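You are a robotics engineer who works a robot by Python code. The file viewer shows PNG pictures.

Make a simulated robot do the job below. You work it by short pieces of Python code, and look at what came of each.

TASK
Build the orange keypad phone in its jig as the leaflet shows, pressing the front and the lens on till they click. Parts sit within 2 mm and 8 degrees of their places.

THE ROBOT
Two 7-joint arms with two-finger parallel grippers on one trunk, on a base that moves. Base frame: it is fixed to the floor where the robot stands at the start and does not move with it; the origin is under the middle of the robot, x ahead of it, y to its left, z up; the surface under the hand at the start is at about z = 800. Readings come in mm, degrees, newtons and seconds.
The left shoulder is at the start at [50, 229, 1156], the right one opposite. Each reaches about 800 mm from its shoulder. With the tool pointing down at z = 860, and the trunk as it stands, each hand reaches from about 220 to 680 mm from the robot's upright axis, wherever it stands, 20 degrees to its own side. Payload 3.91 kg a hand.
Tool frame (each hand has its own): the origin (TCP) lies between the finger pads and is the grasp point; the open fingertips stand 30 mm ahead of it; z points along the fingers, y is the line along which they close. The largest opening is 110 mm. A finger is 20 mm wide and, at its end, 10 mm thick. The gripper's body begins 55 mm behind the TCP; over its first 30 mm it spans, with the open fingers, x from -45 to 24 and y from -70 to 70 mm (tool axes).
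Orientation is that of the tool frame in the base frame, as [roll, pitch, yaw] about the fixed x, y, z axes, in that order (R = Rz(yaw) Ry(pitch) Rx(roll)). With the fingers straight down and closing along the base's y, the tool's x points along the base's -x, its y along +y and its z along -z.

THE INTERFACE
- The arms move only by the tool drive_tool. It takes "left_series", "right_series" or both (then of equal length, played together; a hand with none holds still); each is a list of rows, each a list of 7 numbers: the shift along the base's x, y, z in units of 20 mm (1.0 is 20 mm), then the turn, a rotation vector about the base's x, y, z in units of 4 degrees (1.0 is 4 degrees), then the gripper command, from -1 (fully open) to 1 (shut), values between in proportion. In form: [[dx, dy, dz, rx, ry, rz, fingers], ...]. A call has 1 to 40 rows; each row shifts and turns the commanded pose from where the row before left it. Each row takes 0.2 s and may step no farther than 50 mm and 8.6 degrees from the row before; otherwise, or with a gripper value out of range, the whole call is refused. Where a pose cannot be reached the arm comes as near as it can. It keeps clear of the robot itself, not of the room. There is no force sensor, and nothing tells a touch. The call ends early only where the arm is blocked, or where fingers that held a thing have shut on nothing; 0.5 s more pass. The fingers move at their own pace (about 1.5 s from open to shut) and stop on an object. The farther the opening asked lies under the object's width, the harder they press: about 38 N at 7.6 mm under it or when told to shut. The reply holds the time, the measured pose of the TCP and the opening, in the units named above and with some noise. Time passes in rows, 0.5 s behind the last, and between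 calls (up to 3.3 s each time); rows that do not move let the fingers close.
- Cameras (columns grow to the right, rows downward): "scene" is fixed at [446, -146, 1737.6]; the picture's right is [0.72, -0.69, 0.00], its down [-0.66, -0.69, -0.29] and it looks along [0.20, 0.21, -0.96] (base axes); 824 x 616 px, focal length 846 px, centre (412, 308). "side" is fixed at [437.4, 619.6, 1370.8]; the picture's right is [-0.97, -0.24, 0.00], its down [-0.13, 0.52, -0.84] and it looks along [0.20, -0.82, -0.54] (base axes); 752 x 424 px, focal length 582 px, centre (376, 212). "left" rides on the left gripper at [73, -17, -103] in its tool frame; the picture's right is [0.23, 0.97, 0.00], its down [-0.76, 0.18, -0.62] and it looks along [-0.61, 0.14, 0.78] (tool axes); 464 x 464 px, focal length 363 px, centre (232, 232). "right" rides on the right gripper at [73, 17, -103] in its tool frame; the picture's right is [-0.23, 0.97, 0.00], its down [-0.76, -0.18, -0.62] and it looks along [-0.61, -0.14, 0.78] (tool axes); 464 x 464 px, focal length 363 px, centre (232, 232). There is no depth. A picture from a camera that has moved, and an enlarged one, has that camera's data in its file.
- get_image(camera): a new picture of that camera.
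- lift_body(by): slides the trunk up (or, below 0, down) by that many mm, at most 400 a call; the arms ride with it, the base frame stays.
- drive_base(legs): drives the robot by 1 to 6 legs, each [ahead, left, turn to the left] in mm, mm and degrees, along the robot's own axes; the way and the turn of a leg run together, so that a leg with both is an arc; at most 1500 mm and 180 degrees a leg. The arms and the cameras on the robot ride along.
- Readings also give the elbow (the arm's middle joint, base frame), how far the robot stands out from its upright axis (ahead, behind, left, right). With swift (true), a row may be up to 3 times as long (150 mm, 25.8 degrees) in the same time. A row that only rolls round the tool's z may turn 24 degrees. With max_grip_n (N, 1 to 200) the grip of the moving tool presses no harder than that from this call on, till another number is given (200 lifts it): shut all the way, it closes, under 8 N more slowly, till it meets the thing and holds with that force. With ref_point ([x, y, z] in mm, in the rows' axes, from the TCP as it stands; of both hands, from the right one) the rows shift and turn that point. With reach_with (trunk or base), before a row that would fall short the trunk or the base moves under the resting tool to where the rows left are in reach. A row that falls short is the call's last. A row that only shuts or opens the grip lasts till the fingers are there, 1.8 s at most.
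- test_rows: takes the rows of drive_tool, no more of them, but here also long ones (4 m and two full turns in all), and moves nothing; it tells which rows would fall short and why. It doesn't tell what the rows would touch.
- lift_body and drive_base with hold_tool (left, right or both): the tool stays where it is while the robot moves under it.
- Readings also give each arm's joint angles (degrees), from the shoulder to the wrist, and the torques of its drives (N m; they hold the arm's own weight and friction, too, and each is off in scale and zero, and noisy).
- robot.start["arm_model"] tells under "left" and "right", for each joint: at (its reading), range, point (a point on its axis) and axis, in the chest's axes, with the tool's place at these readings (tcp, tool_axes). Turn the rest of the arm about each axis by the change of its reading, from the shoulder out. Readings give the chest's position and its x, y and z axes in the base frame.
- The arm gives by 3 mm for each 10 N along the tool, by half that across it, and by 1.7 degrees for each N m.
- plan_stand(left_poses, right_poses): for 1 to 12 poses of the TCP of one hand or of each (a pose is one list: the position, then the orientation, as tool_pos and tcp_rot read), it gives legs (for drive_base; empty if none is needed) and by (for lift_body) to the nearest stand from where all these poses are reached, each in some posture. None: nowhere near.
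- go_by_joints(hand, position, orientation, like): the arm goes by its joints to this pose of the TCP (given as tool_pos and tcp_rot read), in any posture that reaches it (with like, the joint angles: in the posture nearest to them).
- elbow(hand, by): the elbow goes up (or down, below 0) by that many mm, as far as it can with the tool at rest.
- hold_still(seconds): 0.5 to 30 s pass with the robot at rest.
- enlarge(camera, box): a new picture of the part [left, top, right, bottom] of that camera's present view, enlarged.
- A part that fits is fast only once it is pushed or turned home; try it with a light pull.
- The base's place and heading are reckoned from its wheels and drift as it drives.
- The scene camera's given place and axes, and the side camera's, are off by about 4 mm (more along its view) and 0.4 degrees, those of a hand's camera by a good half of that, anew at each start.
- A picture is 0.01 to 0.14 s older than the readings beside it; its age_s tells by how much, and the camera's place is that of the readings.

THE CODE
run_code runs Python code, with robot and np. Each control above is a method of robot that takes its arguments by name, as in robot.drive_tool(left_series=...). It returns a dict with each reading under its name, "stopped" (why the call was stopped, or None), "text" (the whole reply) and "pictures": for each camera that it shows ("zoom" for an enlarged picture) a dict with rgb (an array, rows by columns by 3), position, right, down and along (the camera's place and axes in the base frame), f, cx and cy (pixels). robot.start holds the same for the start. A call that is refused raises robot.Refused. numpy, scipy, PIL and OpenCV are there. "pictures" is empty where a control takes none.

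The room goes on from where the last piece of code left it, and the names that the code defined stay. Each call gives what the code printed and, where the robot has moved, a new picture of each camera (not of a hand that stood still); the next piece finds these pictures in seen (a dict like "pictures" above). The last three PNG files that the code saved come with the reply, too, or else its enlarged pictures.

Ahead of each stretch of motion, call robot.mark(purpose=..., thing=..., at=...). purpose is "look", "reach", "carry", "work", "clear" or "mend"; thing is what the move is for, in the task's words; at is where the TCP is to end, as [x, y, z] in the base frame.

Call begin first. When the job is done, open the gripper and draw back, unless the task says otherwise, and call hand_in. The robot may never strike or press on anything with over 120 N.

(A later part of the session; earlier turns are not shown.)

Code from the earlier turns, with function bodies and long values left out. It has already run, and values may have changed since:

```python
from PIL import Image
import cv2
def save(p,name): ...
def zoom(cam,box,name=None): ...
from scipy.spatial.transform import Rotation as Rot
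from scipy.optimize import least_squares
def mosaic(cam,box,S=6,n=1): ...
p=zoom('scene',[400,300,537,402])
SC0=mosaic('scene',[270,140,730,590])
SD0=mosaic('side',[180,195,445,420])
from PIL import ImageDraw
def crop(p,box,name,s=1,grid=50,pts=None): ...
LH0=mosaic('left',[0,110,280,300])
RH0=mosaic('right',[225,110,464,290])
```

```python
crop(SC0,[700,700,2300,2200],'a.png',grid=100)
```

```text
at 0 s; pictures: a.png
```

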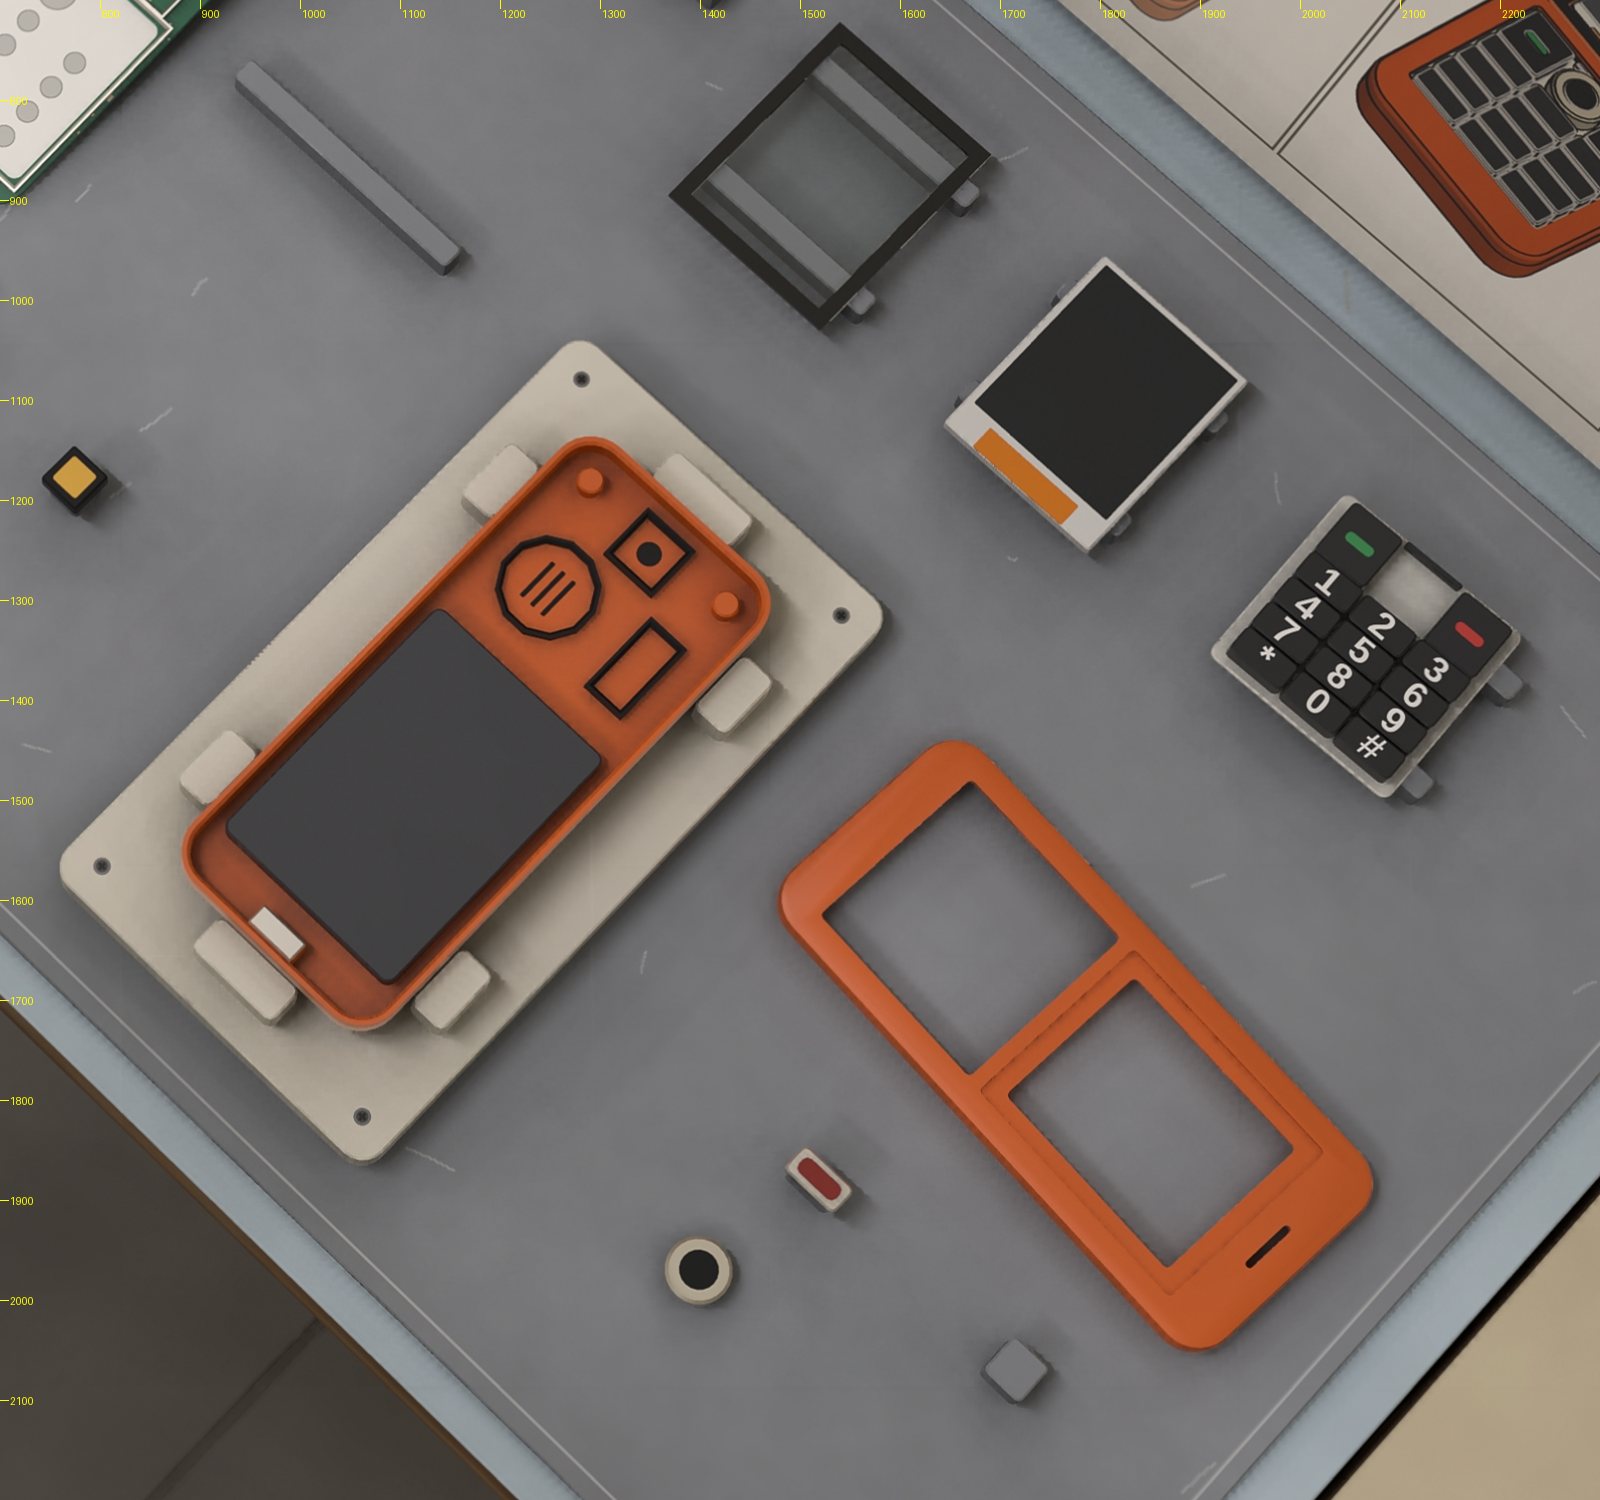

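```python
def blob(p,uv,R=30,thr=None,ret=False):
    u,v=int(round(uv[0])),int(round(uv[1]))
    im=cv2.GaussianBlur(p['rgb'].astype(np.float32),(0,0),0.8)
    l,t=max(u-R,0),max(v-R,0)
    w=im[t:v+R+1,l:u+R+1]
    c=np.median(im[v-1:v+2,u-1:u+2].reshape(-1,3),0)
    d=np.linalg.norm(w-c,axis=2)
    if thr is None:
        thr,_=cv2.threshold(np.clip(d,0,255).astype(np.uint8),0,255,cv2.THRESH_OTSU)
        thr=min(thr,45)
    m=(d<thr).astype(np.uint8)
    n,lab=cv2.connectedComponents(m,connectivity=4)
    mm=lab==lab[v-t,u-l]
    ys,xs=np.nonzero(mm)
    touch=xs.min()==0 or ys.min()==0 or xs.max()==mm.shape[1]-1 or ys.max()==mm.shape[0]-1
    return np.array([xs.mean()+l+0.5,ys.mean()+t+0.5]),len(xs),touch
obs0={
'scene':dict(sTL=(1281,1079),sTR=(1541,1315),sBL=(802,1566),sBR=(1062,1816),hole=(1349,1254),bossL=(1290,1181),bossR=(1426,1304),cam=(774,1177),spk=(450,871),dome=(758,690),dLB=(611,751),dRB=(704,836),dLT=(682,679),dRT=(774,763),nav=(1399,1970),ear=(1519,1879),kG=(2059,1244),kR=(2169,1334),slot=(1968,1947),
  c_dTL=(1806,965),c_dTR=(1938,1081),c_dBR=(1806,1219),c_dBL=(1675,1103),c_lTL=(1540,723),c_lTR=(1691,854),c_lBR=(1520,1028),c_lBL=(1369,895)),
'side':dict(sTL=(794,584),sTR=(868,423),sBL=(1313,657),sBR=(1357,488),hole=(899,489),bossL=(872,519),bossR=(909,437),cam=(1061,777),spk=(965,1062),dome=(676,975),dLB=(784,1050),dRB=(818,963),dLT=(694,1028),dRT=(731,942),nav=(1311,345),ear=(1220,307),kG=(664,246),kR=(690,195),slot=(1102,173),
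  c_dTL=(546,400),c_dTR=(588,327),c_dBR=(721,341),c_dBL=(684,417),c_lTL=(440,571),c_lTR=(497,475),c_lBR=(678,498),c_lBL=(628,596)),
'left':dict(cam=(773,646),spk=(1194,711),dome=(1090,919),dLB=(1161,828),dRB=(1048,811),dLT=(1149,899),dRT=(1039,883),hole=(350,825),bossL=(426,854),sTL=(521,885)),
'right':dict(nav=(558,485),ear=(556,589),sBR=(823,350),sTR=(846,774),hole=(984,713),bossR=(920,741),bossL=(1060,714),slot=(323,775))}
P0=dict(scene=SC0,side=SD0,left=LH0,right=RH0)
ref0={}
for c in obs0:
    ref0[c]={}
    for k,uv in obs0[c].items():
        q=np.array(uv,float)+0.3
        if not k.startswith('c_') and not k.startswith('boss'):
            q2,n,t=blob(P0[c],uv,R=34,thr=(110 if k.startswith('sT') or k.startswith('sB') else None))
            if not t and np.linalg.norm(q2-q)<2.5: q=q2
            else: print('bad',c,k,q2,n,t)
        ref0[c][k]=q
def camR(p):
    M=np.array([p['right'],p['down'],p['along']],float).T
    U,S,Vt=np.linalg.svd(M); return U@Vt
def proj(p,X):
    X=np.asarray(X,float); q=(X-p['position'])@camR(p)
    return np.stack([p['cx']+p['f']*q[...,0]/q[...,2],p['cy']+p['f']*q[...,1]/q[...,2]],-1)
def ray(p,uv):
    uv=np.asarray(uv,float)
    d=np.stack([(uv[...,0]-p['cx'])/p['f'],(uv[...,1]-p['cy'])/p['f'],np.ones(uv.shape[:-1])],-1)@camR(p).T
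    return d/np.linalg.norm(d,axis=-1,keepdims=True)
def onz(p,uv,z):
    d=ray(p,uv); t=(z-p['position'][2])/d[...,2]
    return p['position']+d*t[...,None] if d.ndim>1 else p['position']+d*t
def tri(*pairs):
    A=np.zeros((3,3));b=np.zeros(3)
    for p,uv in pairs:
        d=ray(p,uv);M=np.eye(3)-np.outer(d,d);A+=M;b+=M@p['position']
    X=np.linalg.solve(A,b)
    e=[np.linalg.norm(np.cross(X-p['position'],ray(p,uv))) for p,uv in pairs]
    return X,max(e)
def adj(p,d):
    R=Rot.from_rotvec(np.radians(d[3:6])).as_matrix()@camR(p)
    q=dict(p);q['position']=np.array(p['position'])+d[:3];q['right'],q['down'],q['along']=R.T
    return q
names=list(ref0['scene'])
X0=np.array([tri(*[(P0[c],ref0[c][k]) for c in ref0 if k in ref0[c]])[0] for k in names])
cams=['scene','side','left','right']
def res(x):
    r=[]
    X=x[24:].reshape(-1,3)
    for i,c in enumerate(cams):
        d=x[6*i:6*i+6];p=adj(P0[c],d)
        ks=[k for k in names if k in ref0[c]]
        uv=proj(p,X[[names.index(k) for k in ks]])
        w=np.array([1.0 if (k.startswith('c_') or k.startswith('boss')) else 0.4 for k in ks])[:,None]
        r+=list(((uv-np.array([ref0[c][k] for k in ks]))/w).ravel())
        s=(3,0.3) if i<2 else (1.8,0.2)
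        r+=list(d[:3]/s[0])+list(d[3:]/s[1])
    for g in [['sTL','sTR','sBL','sBR'],['c_dTL','c_dTR','c_dBR','c_dBL'],['c_lTL','c_lTR','c_lBR','c_lBL']]:
        z=X[[names.index(k) for k in g],2]; r+=list((z-z.mean())/0.05)
    return np.array(r)
sol=least_squares(res,np.r_[np.zeros(24),X0.ravel()])
print(sol.cost,len(sol.fun)-len(sol.x))
D0={c:sol.x[6*i:6*i+6] for i,c in enumerate(cams)}; print(D0)
LM={k:sol.x[24+3*i:27+3*i] for i,k in enumerate(names)}
for k in names: print(k,LM[k])
cov=np.linalg.inv(sol.jac.T@sol.jac); print(np.sqrt(np.diag(cov))[24:30])
```

```text
15.526413618970615 75
{'scene': array([ 2.06,  3.31, -3.69,  0.31,  0.02,  0.1 ]), 'side': array([ 2.01,  2.53,  2.63,  0.08, -0.02,  0.16]), 'left': array([ 0.01, -1.58,  0.24, -0.16,  0.06, -0.08]), 'right': array([-1.47, -0.52,  0.14, -0.14,  0.  ,  0.04])}
sTL [691.41  -1.36 806.68]
sTR [693.77 -67.53 806.66]
sBL [560.98  -6.08 806.66]
sBR [563.37 -72.3  806.66]
hole [674.54 -35.12 813.7 ]
bossL [675.77 -17.94 817.4 ]
bossR [677.15 -52.08 817.12]
cam [608.12  50.9  809.32]
spk [604.93 138.2  809.34]
dome [674.45 125.59 804.5 ]
dLB [645.83 137.15 801.14]
dRB [646.81 111.91 801.16]
dLT [665.62 137.9  803.5 ]
dRT [666.57 112.66 803.53]
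nav [ 588.44 -133.96  803.24]
ear [ 614.97 -137.71  808.64]
kG [ 772.48 -125.53  811.17]
kR [ 774.39 -151.33  811.14]
slot [ 665.78 -202.41  803.15]
c_dTL [779.19 -54.91 808.61]
c_dTR [780.46 -88.02 808.61]
c_dBR [742.64 -89.42 808.63]
c_dBL [741.17 -56.55 808.61]
c_lTL [778.66  14.74 806.92]
c_lTR [780.2  -24.1  806.92]
c_lBR [731.26 -25.81 806.93]
c_lBL [729.59  12.9  806.93]
[1.82 1.47 2.14 1.84 1.52 2.14]
at 0 s; pictures: none, as the robot has not moved
```

```python
SC=adj(SC0,D0['scene']);SD=adj(SD0,D0['side']);LH=adj(LH0,D0['left']);RH=adj(RH0,D0['right'])
JC=np.mean([LM[k] for k in ['sTL','sTR','sBL','sBR']],0)
v=LM['sTL']+LM['sTR']-LM['sBL']-LM['sBR']; JY=np.degrees(np.arctan2(v[1],v[0])); print(JC,JY)
def Rz(a): return Rot.from_euler('z',a,degrees=True).as_matrix()
def Ry(a): return Rot.from_euler('y',a,degrees=True).as_matrix()
def Rx(a): return Rot.from_euler('x',a,degrees=True).as_matrix()
def J2W(u,v,z): return np.array([JC[0],JC[1],0])+Rz(JY)@np.array([u,v,z],float)
def W2J(X): return (np.asarray(X)-np.array([JC[0],JC[1],0]))@Rz(JY)
def ortho(p,O,R,ur,vr,s=10,grid=5,name=None,lines=False,gain=1.0):
    # picture right = +u, picture up = +v
    us=ur[0]+(np.arange(int((ur[1]-ur[0])*s))+0.5)/s; vs=vr[1]-(np.arange(int((vr[1]-vr[0])*s))+0.5)/s
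    U,V=np.meshgrid(us,vs)
    X=np.asarray(O)+U[...,None]*R[:,0]+V[...,None]*R[:,1]
    uv=proj(p,X)-0.5
    a=cv2.remap(p['rgb'].astype(np.uint8),uv[...,0].astype(np.float32),uv[...,1].astype(np.float32),cv2.INTER_CUBIC)
    if gain!=1: a=np.clip(a.astype(float)*gain,0,255).astype(np.uint8)
    if not grid: return a
    im=Image.fromarray(a);d=ImageDraw.Draw(im,'RGBA')
    gu=np.arange(np.ceil(ur[0]/grid)*grid,ur[1],grid);gv=np.arange(np.ceil(vr[0]/grid)*grid,vr[1],grid)
    for u in gu:
        x=(u-ur[0])*s; d.text((x+2,2),'%g'%u,fill=(255,255,0))
        if lines: d.line([(x,0),(x,im.size[1])],fill=(0,255,255,60))
        for w in gv:
            y=(vr[1]-w)*s; d.line([(x-2,y),(x+2,y)],fill=(0,255,255,200)); d.line([(x,y-2),(x,y+2)],fill=(0,255,255,200))
    for w in gv:
        y=(vr[1]-w)*s; d.text((2,y-11),'%g'%w,fill=(255,255,0))
        if lines: d.line([(0,y),(im.size[0],y)],fill=(0,255,255,60))
    if name: im.save(name)
    return im
def stack(ims,name,h=False):
    ims=[Image.fromarray(i) if isinstance(i,np.ndarray) else i for i in ims]
    W=sum(i.size[0] for i in ims) if h else max(i.size[0] for i in ims);H=max(i.size[1] for i in ims) if h else sum(i.size[1] for i in ims)
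    o=Image.new('RGB',(W,H));k=0
    for i in ims:
        o.paste(i,(k,0) if h else (0,k));k+=i.size[0] if h else i.size[1]
    if name:o.save(name)
    return o
stack([ortho(p,J2W(0,0,814.6),Rz(JY),(10,65),(-30,30),s=15) for p in (SC,SD)],'a.png',h=True)
stack([ortho(p,J2W(0,0,819),Rz(JY),(-70,70),(-35,35),s=10) for p in (SC,SD)],'b.png')
crop(SD,[800,390,1380,660],'c.png',s=2.6)
```

```text
[627.38 -36.82 806.67] 2.080546511738532
at 0 s; pictures: a.png, b.png, c.png
```

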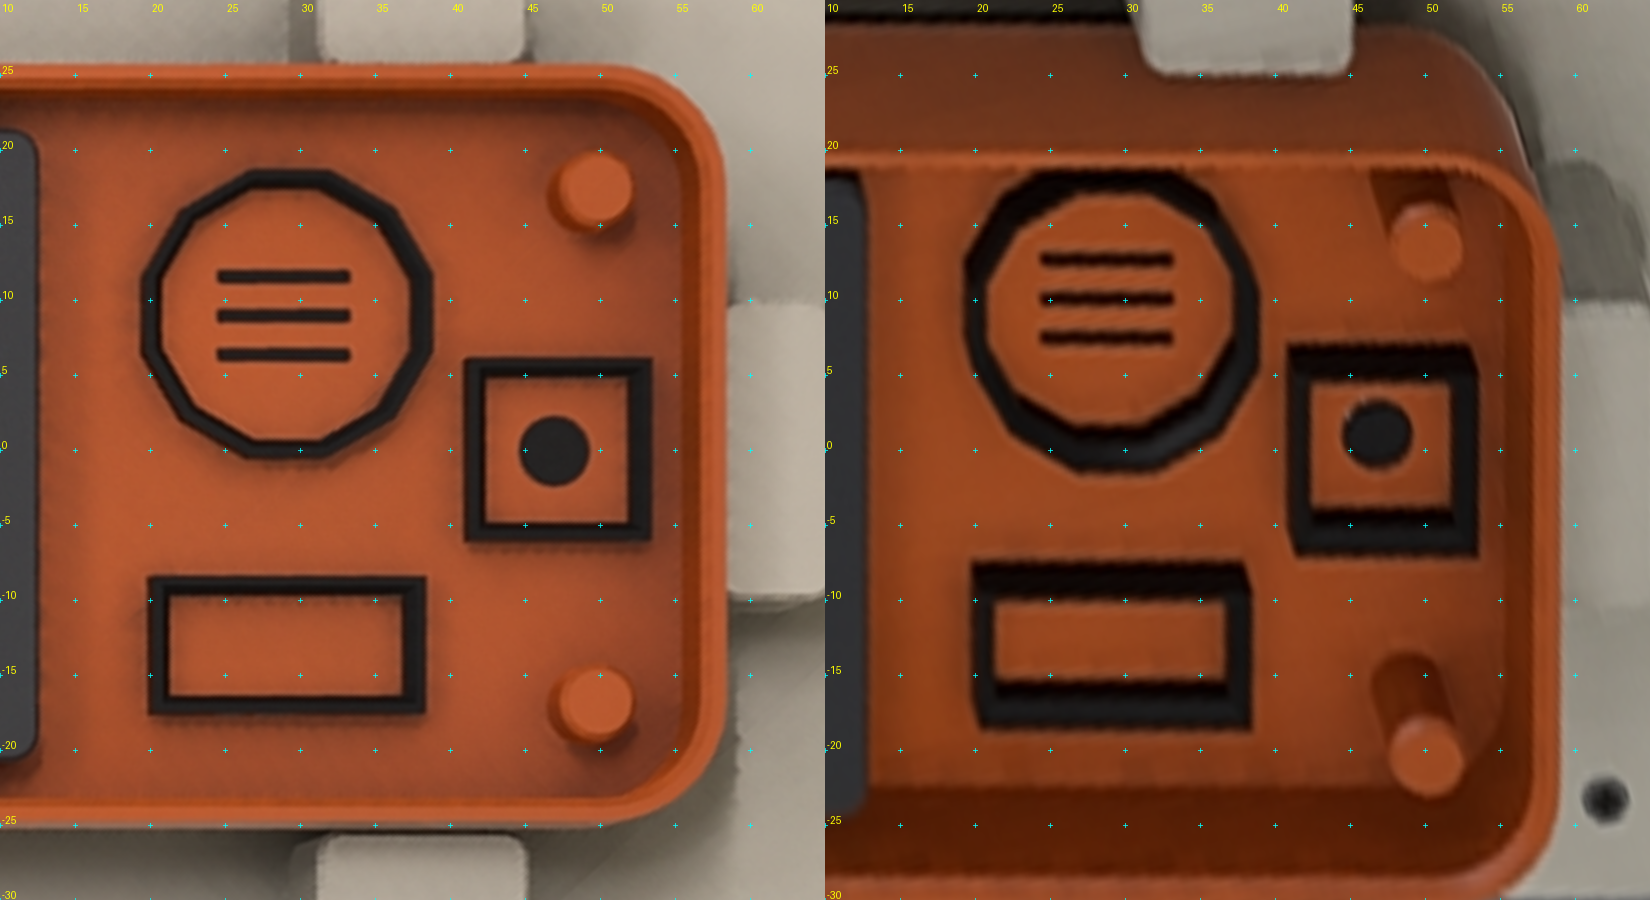

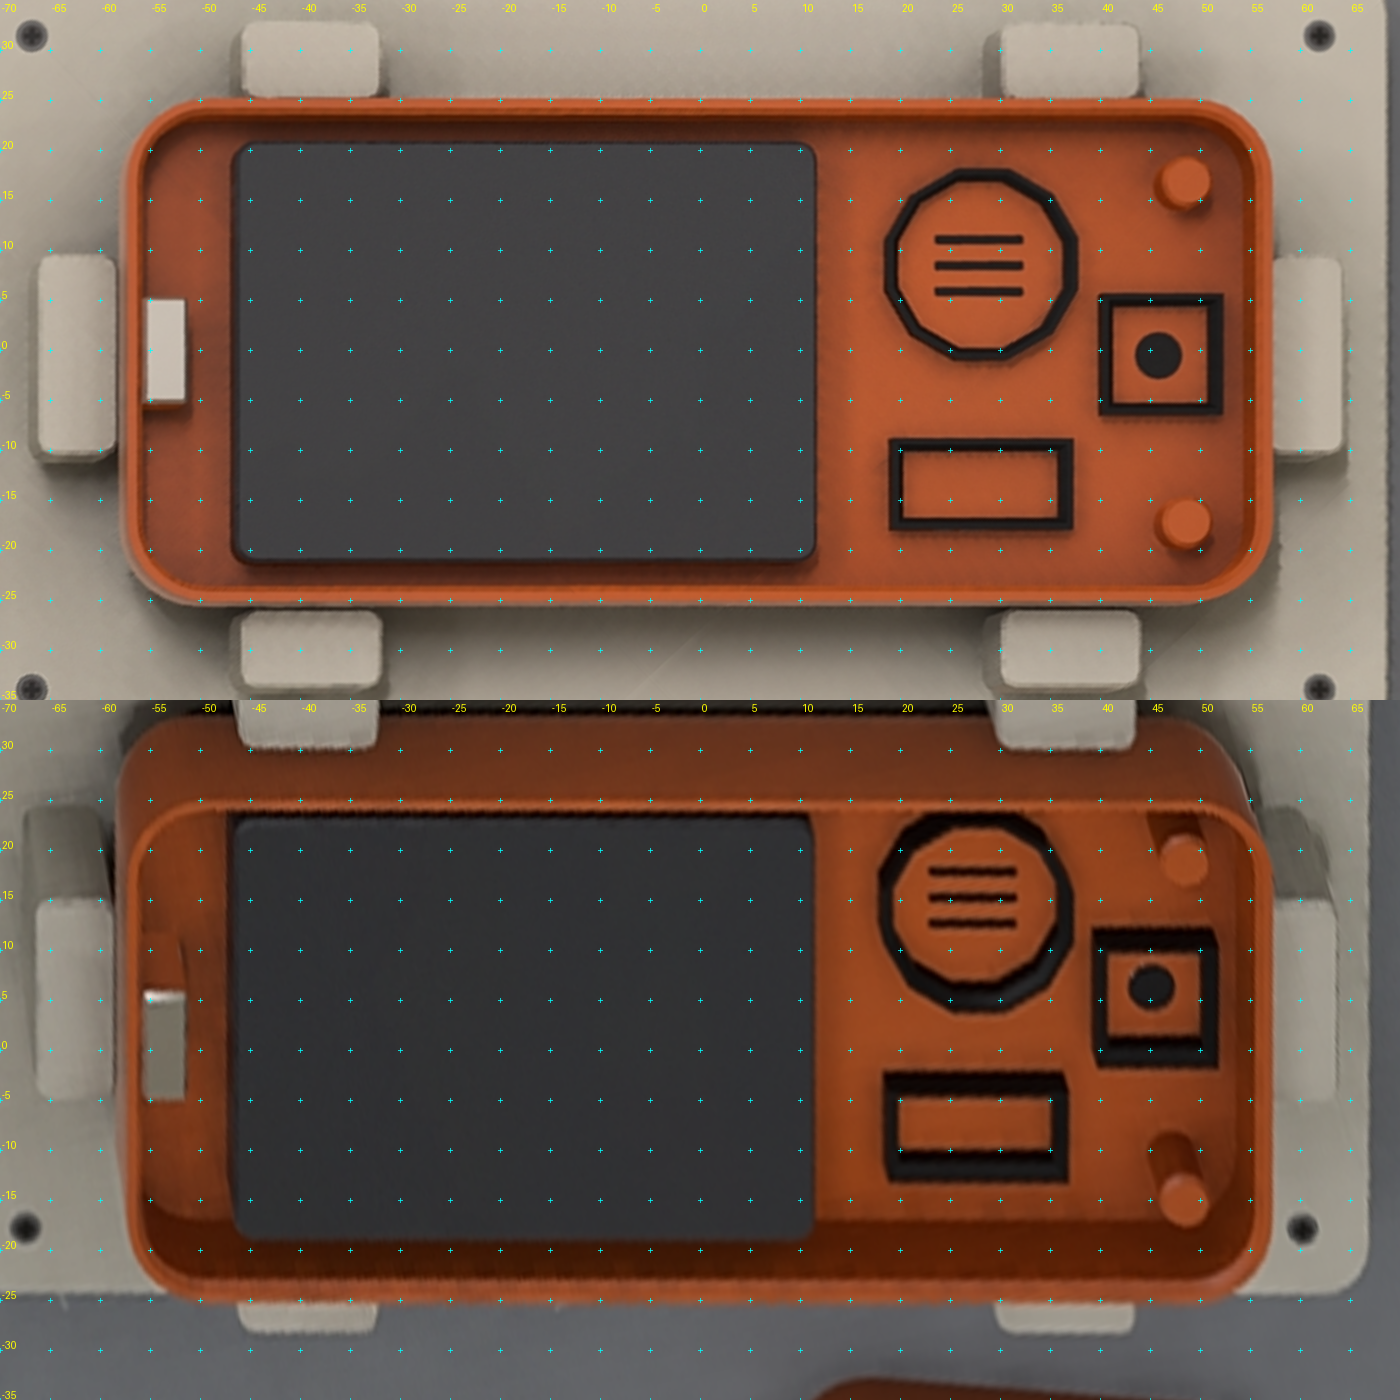

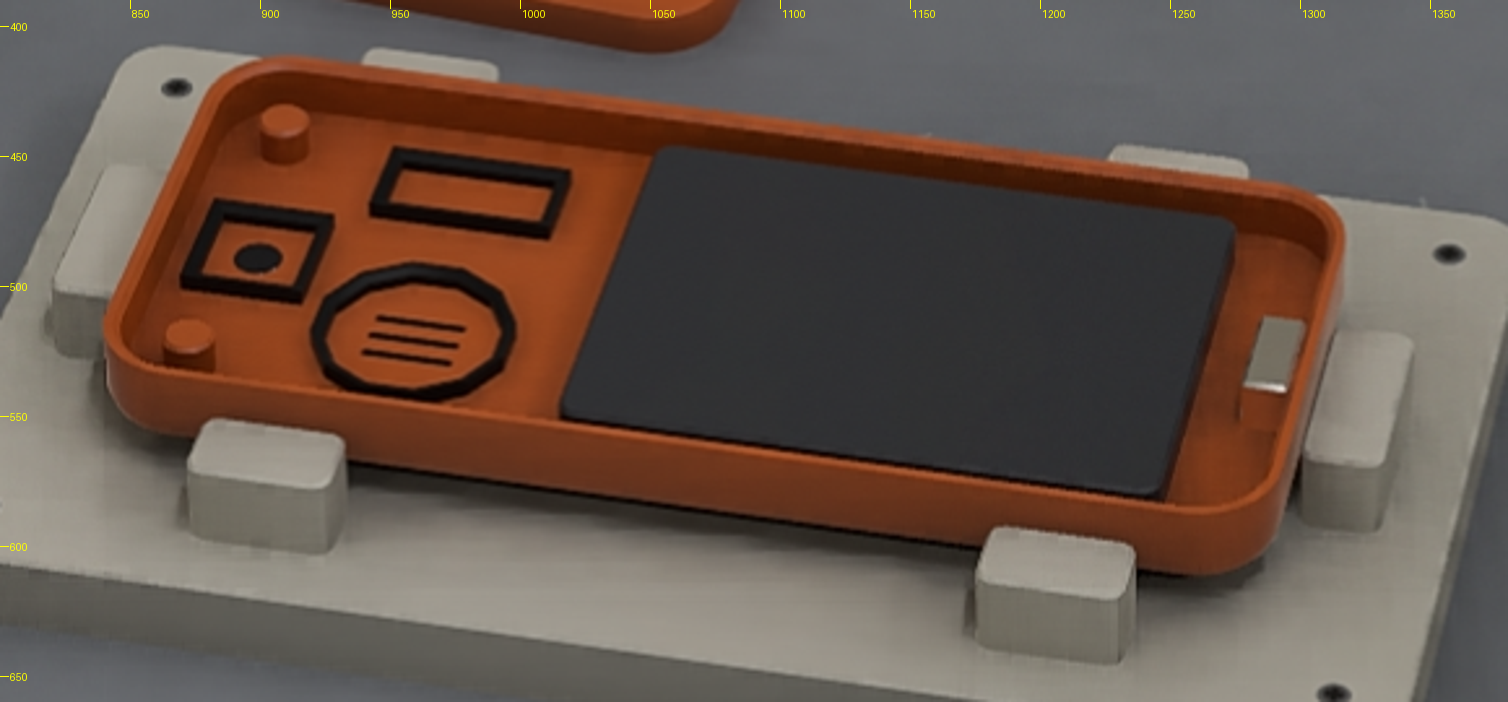

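```python
for n,a,b in [('scr1',(1907,1581),(909,266)),('scr2',(855,1120),(976,795)),('scr3',(899,987),(858,817)),('scr4',(545,1171),(1147,937)),('scr5',(280,1080),(1204,1123)),('scr6',(1414,786),(520,635)),('scr7',(742,419),(425,1120)),('scr8',(1712,1259),(767,398))]:
    print(n,tri((SC,a),(SD,b)))
rows=[]
for k in ['cam','mot','spk']:
    if k=='mot': LM['mot']=tri((SC,(616.5,1029)),(SD,(1017.5,907)))[0]; print(LM['mot'])
    rows.append(stack([ortho(p,LM[k],Rz(JY),(-14,14),(-14,16),s=18,grid=2,gain=1.3) for p in (SC,SD,LH)],None,h=True))
stack(rows,'a.png')
rows=[]
for k in ['ear','nav']:
    rows.append(stack([ortho(p,LM[k],Rz(JY),(-14,14),(-14,16),s=18,grid=2,gain=1.3) for p in (SC,SD,RH)],None,h=True))
stack(rows,'b.png')
```

```text
scr1 (array([ 708.52, -149.18,  799.02]), np.float64(0.1619084893019414))
scr2 (array([628.96,  50.72, 798.68]), np.float64(0.09935965006854024))
scr3 (array([653.49,  64.11, 798.61]), np.float64(0.05018550432980006))
scr4 (array([579.26,  84.42, 798.5 ]), np.float64(0.06426920427871904))
scr5 (array([554.7 , 132.87, 798.71]), np.float64(0.03995435425731468))
scr6 (array([754.37,  24.04, 798.81]), np.float64(0.04576121189067098))
scr7 (array([713.34, 171.42, 798.93]), np.float64(0.1645105799235912))
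scr8 (array([727.32, -81.61, 798.63]), np.float64(0.10855114477766022))
[606.52  92.88 809.52]
at 0 s; pictures: a.png, b.png
```

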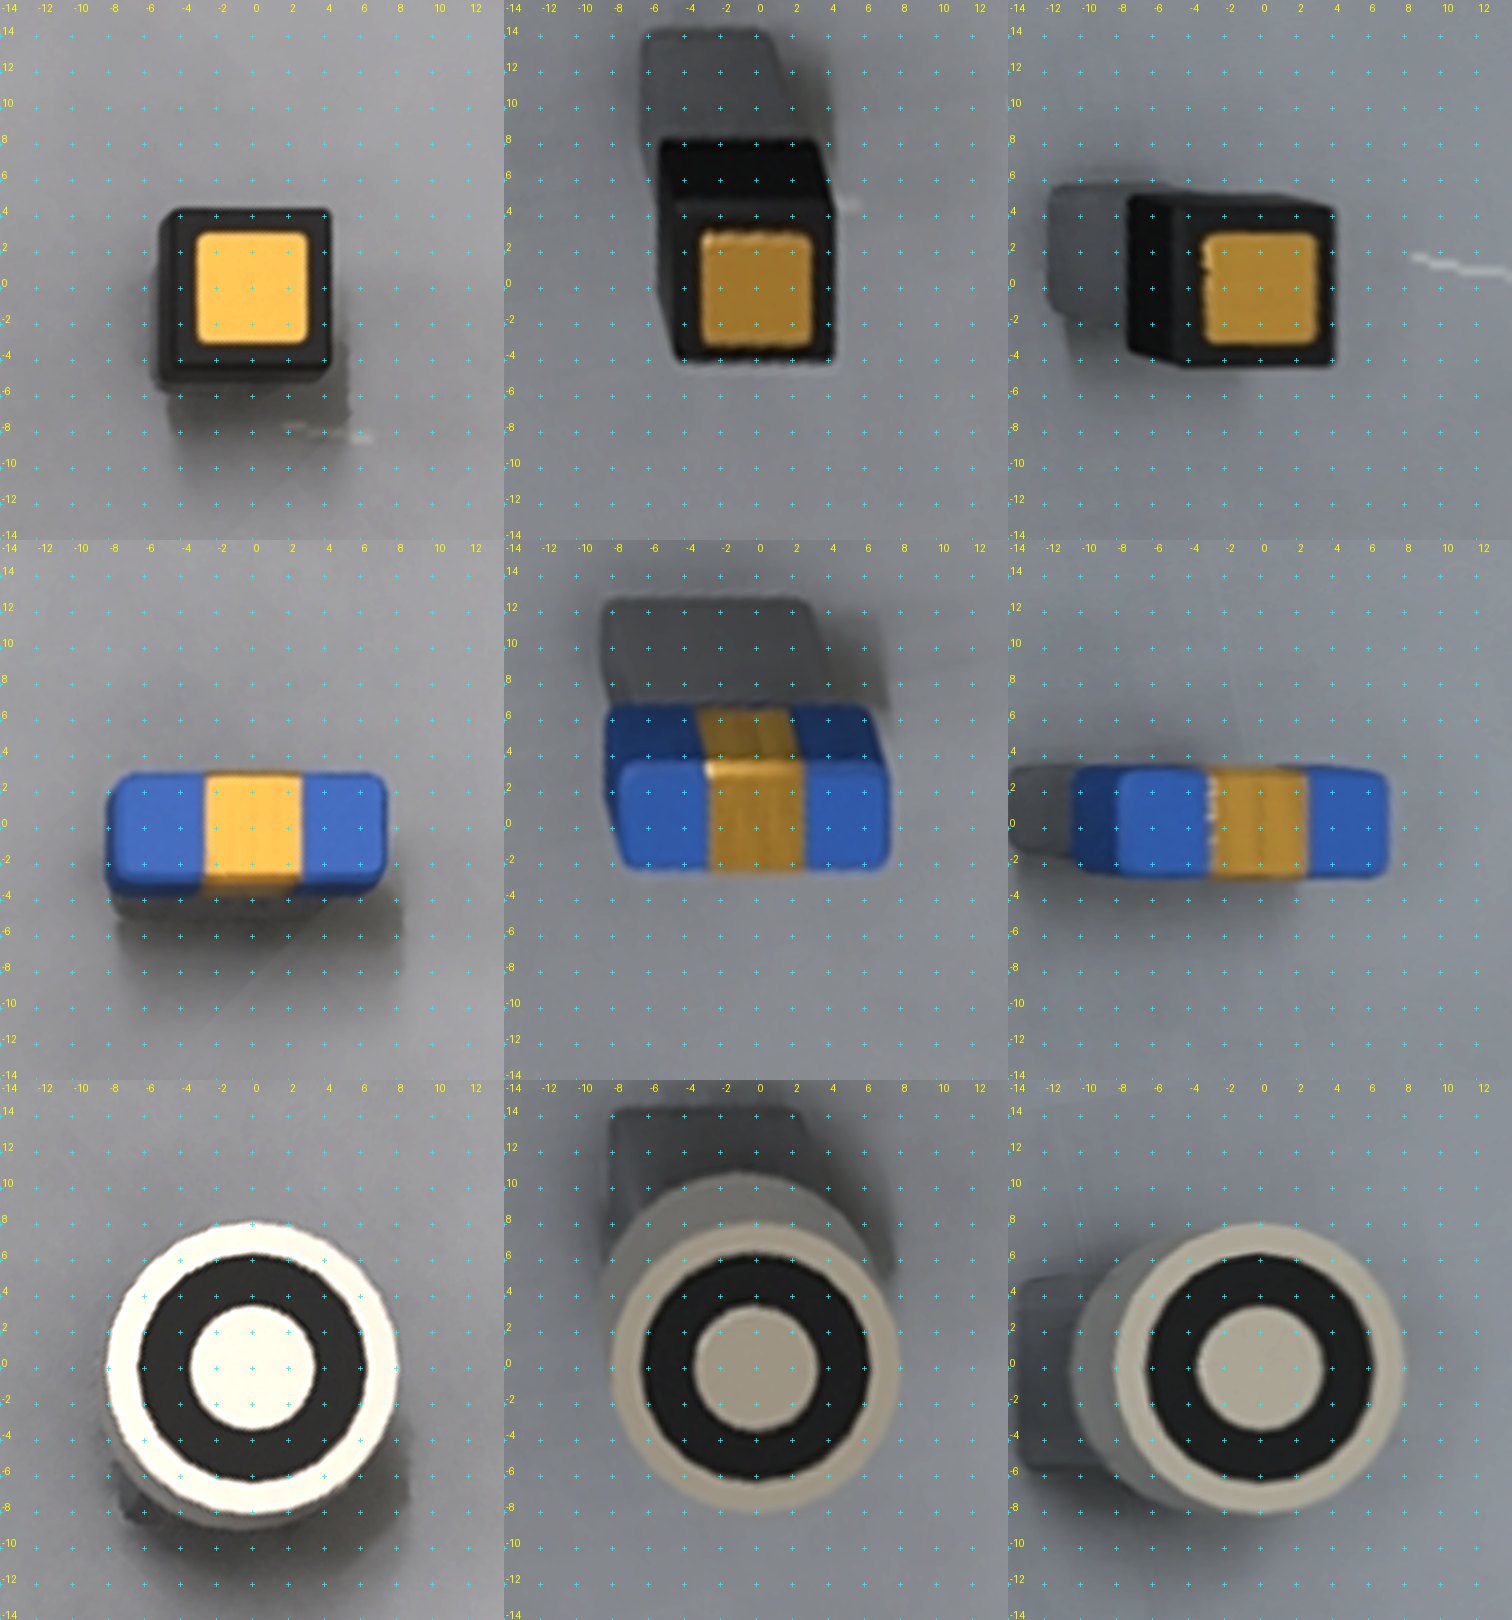

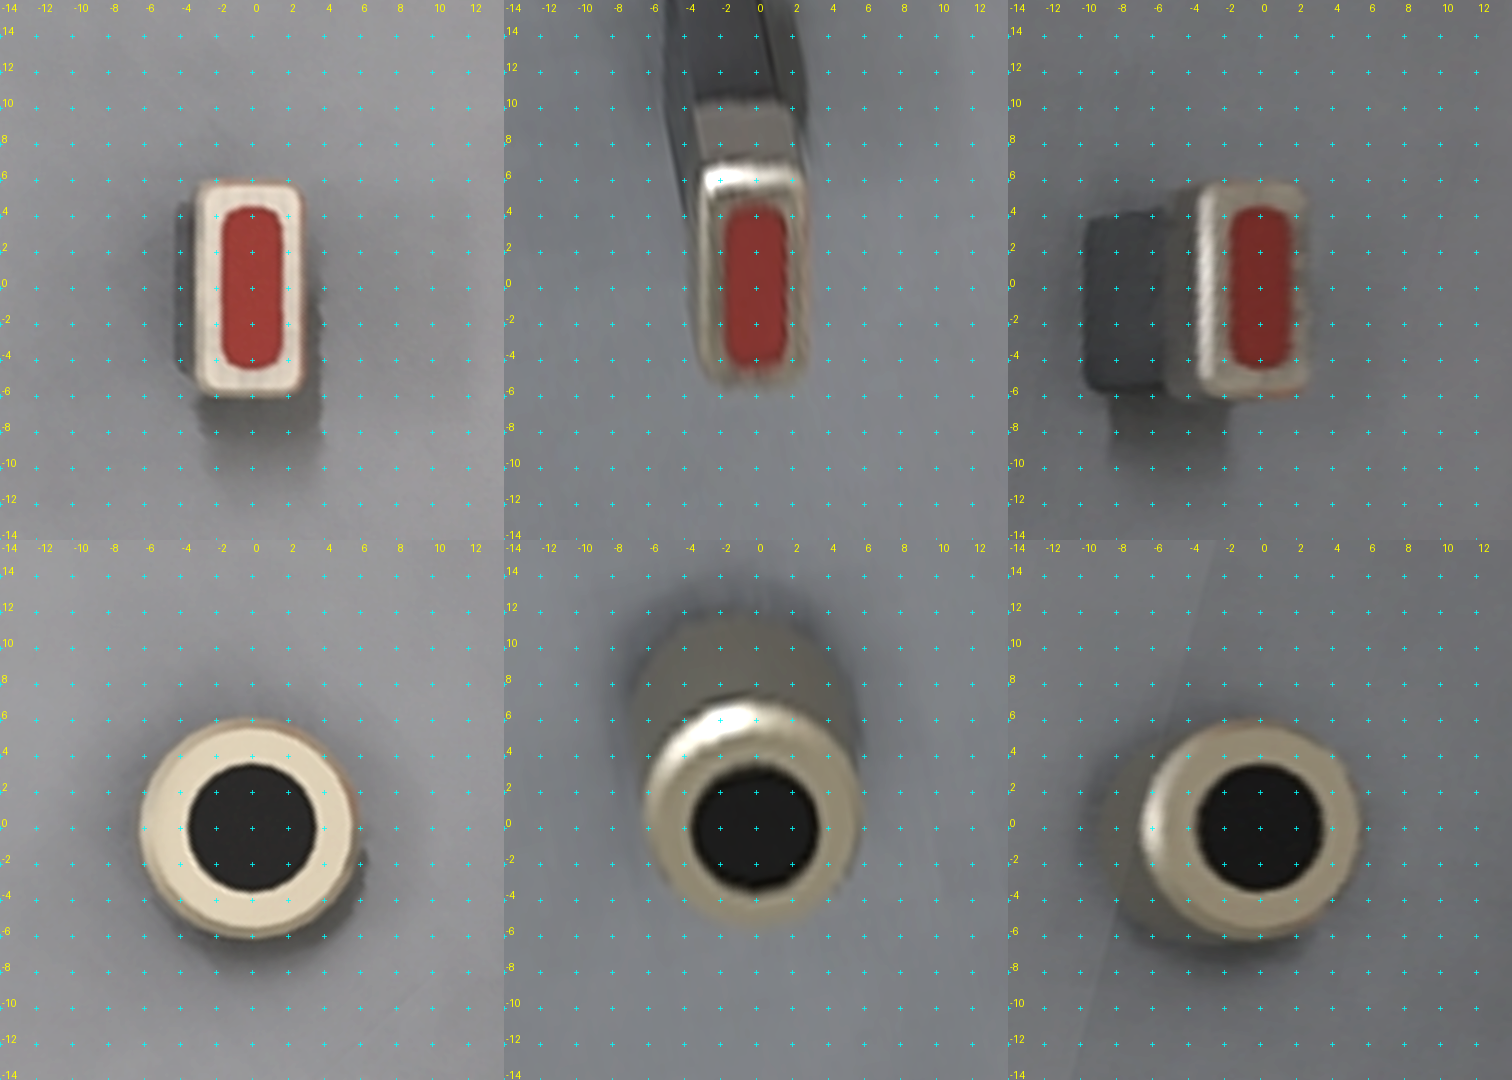

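```python
# board frame
bx=(LM['dLT']+LM['dRT']-LM['dLB']-LM['dRB']);bx/=np.linalg.norm(bx)
by=(LM['dLT']+LM['dLB']-LM['dRT']-LM['dRB']);by-=bx*(by@bx);by/=np.linalg.norm(by)
RB=np.array([bx,by,np.cross(bx,by)]).T; print(Rot.from_matrix(RB).as_euler('xyz',degrees=True))
for n,a,b in [('dispTL',(891.5,414),(389,974)),('dispTR',(1034,540),(456,847)),('keyBL',(553,742),(802,1086)),('keyBR',(714,891),(860,937)),('keyTL',(710,581),(602,1036)),('keyTR',(872,728),(666,890))]:
    X,e=tri((SC,a),(SD,b));print(n,X,e,(X-LM['dome'])@RB)
stack([ortho(p,LM['dome'],RB,(-50,75),(-32,32),s=12,gain=1.2) for p in (SC,SD)],'a.png')
DC=np.mean([LM['c_d'+k] for k in ['TL','TR','BL','BR']],0);LC=np.mean([LM['c_l'+k] for k in ['TL','TR','BL','BR']],0);KC=(LM['kG']+LM['kR'])/2
v=LM['kG']-LM['kR'];KY=np.degrees(np.arctan2(-v[0],v[1]));print(DC,LC,KC,KY)
stack([stack([ortho(p,DC,Rz(JY),(-32,26),(-26,26),s=11,gain=1.3) for p in (SC,SD)],None,h=True),
stack([ortho(p,LC,Rz(JY),(-29,29),(-26,26),s=11,gain=1.3) for p in (SC,SD)],None,h=True),
stack([ortho(p,KC,Rz(KY),(-45,13),(-28,32),s=11,gain=1.3) for p in (SC,SD)],None,h=True)],'b.png')
a=onz(SC,(1522,1615),803.15);b=onz(SC,(1669,1775),803.15);FY=np.degrees(np.arctan2(*(b-a)[[1,0]]));print(FY)
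stack([ortho(p,LM['slot'],Rz(FY),(-118,12),(-30,30),s=10,gain=1.2) for p in (SC,SD,RH)],'c.png')
```

```text
[-0.05 -6.82  2.17]
dispTL [731.1  147.07 812.8 ] 0.08702151689761127 [58.01 19.32  1.45]
dispTR [732.6  108.51 812.95] 0.1049714044893421 [ 58.06 -19.28   1.56]
keyBL [638.7  146.22 801.92] 0.028571535380332094 [-35.    21.96   1.61]
keyBR [640.42 102.29 801.36] 0.0837370679999622 [-35.01 -22.     1.01]
keyTL [682.56 147.86 807.3 ] 0.05356218240873075 [ 9.22 21.95  1.74]
keyTR [684.66 103.98 806.65] 0.2077651592842094 [  9.58 -21.99   1.01]
[760.87 -72.22 808.62] [754.93  -5.57 806.92] [ 773.44 -138.43  811.15] 4.230694892861967
-92.70595414887329
at 0 s; pictures: a.png, b.png, c.png
```

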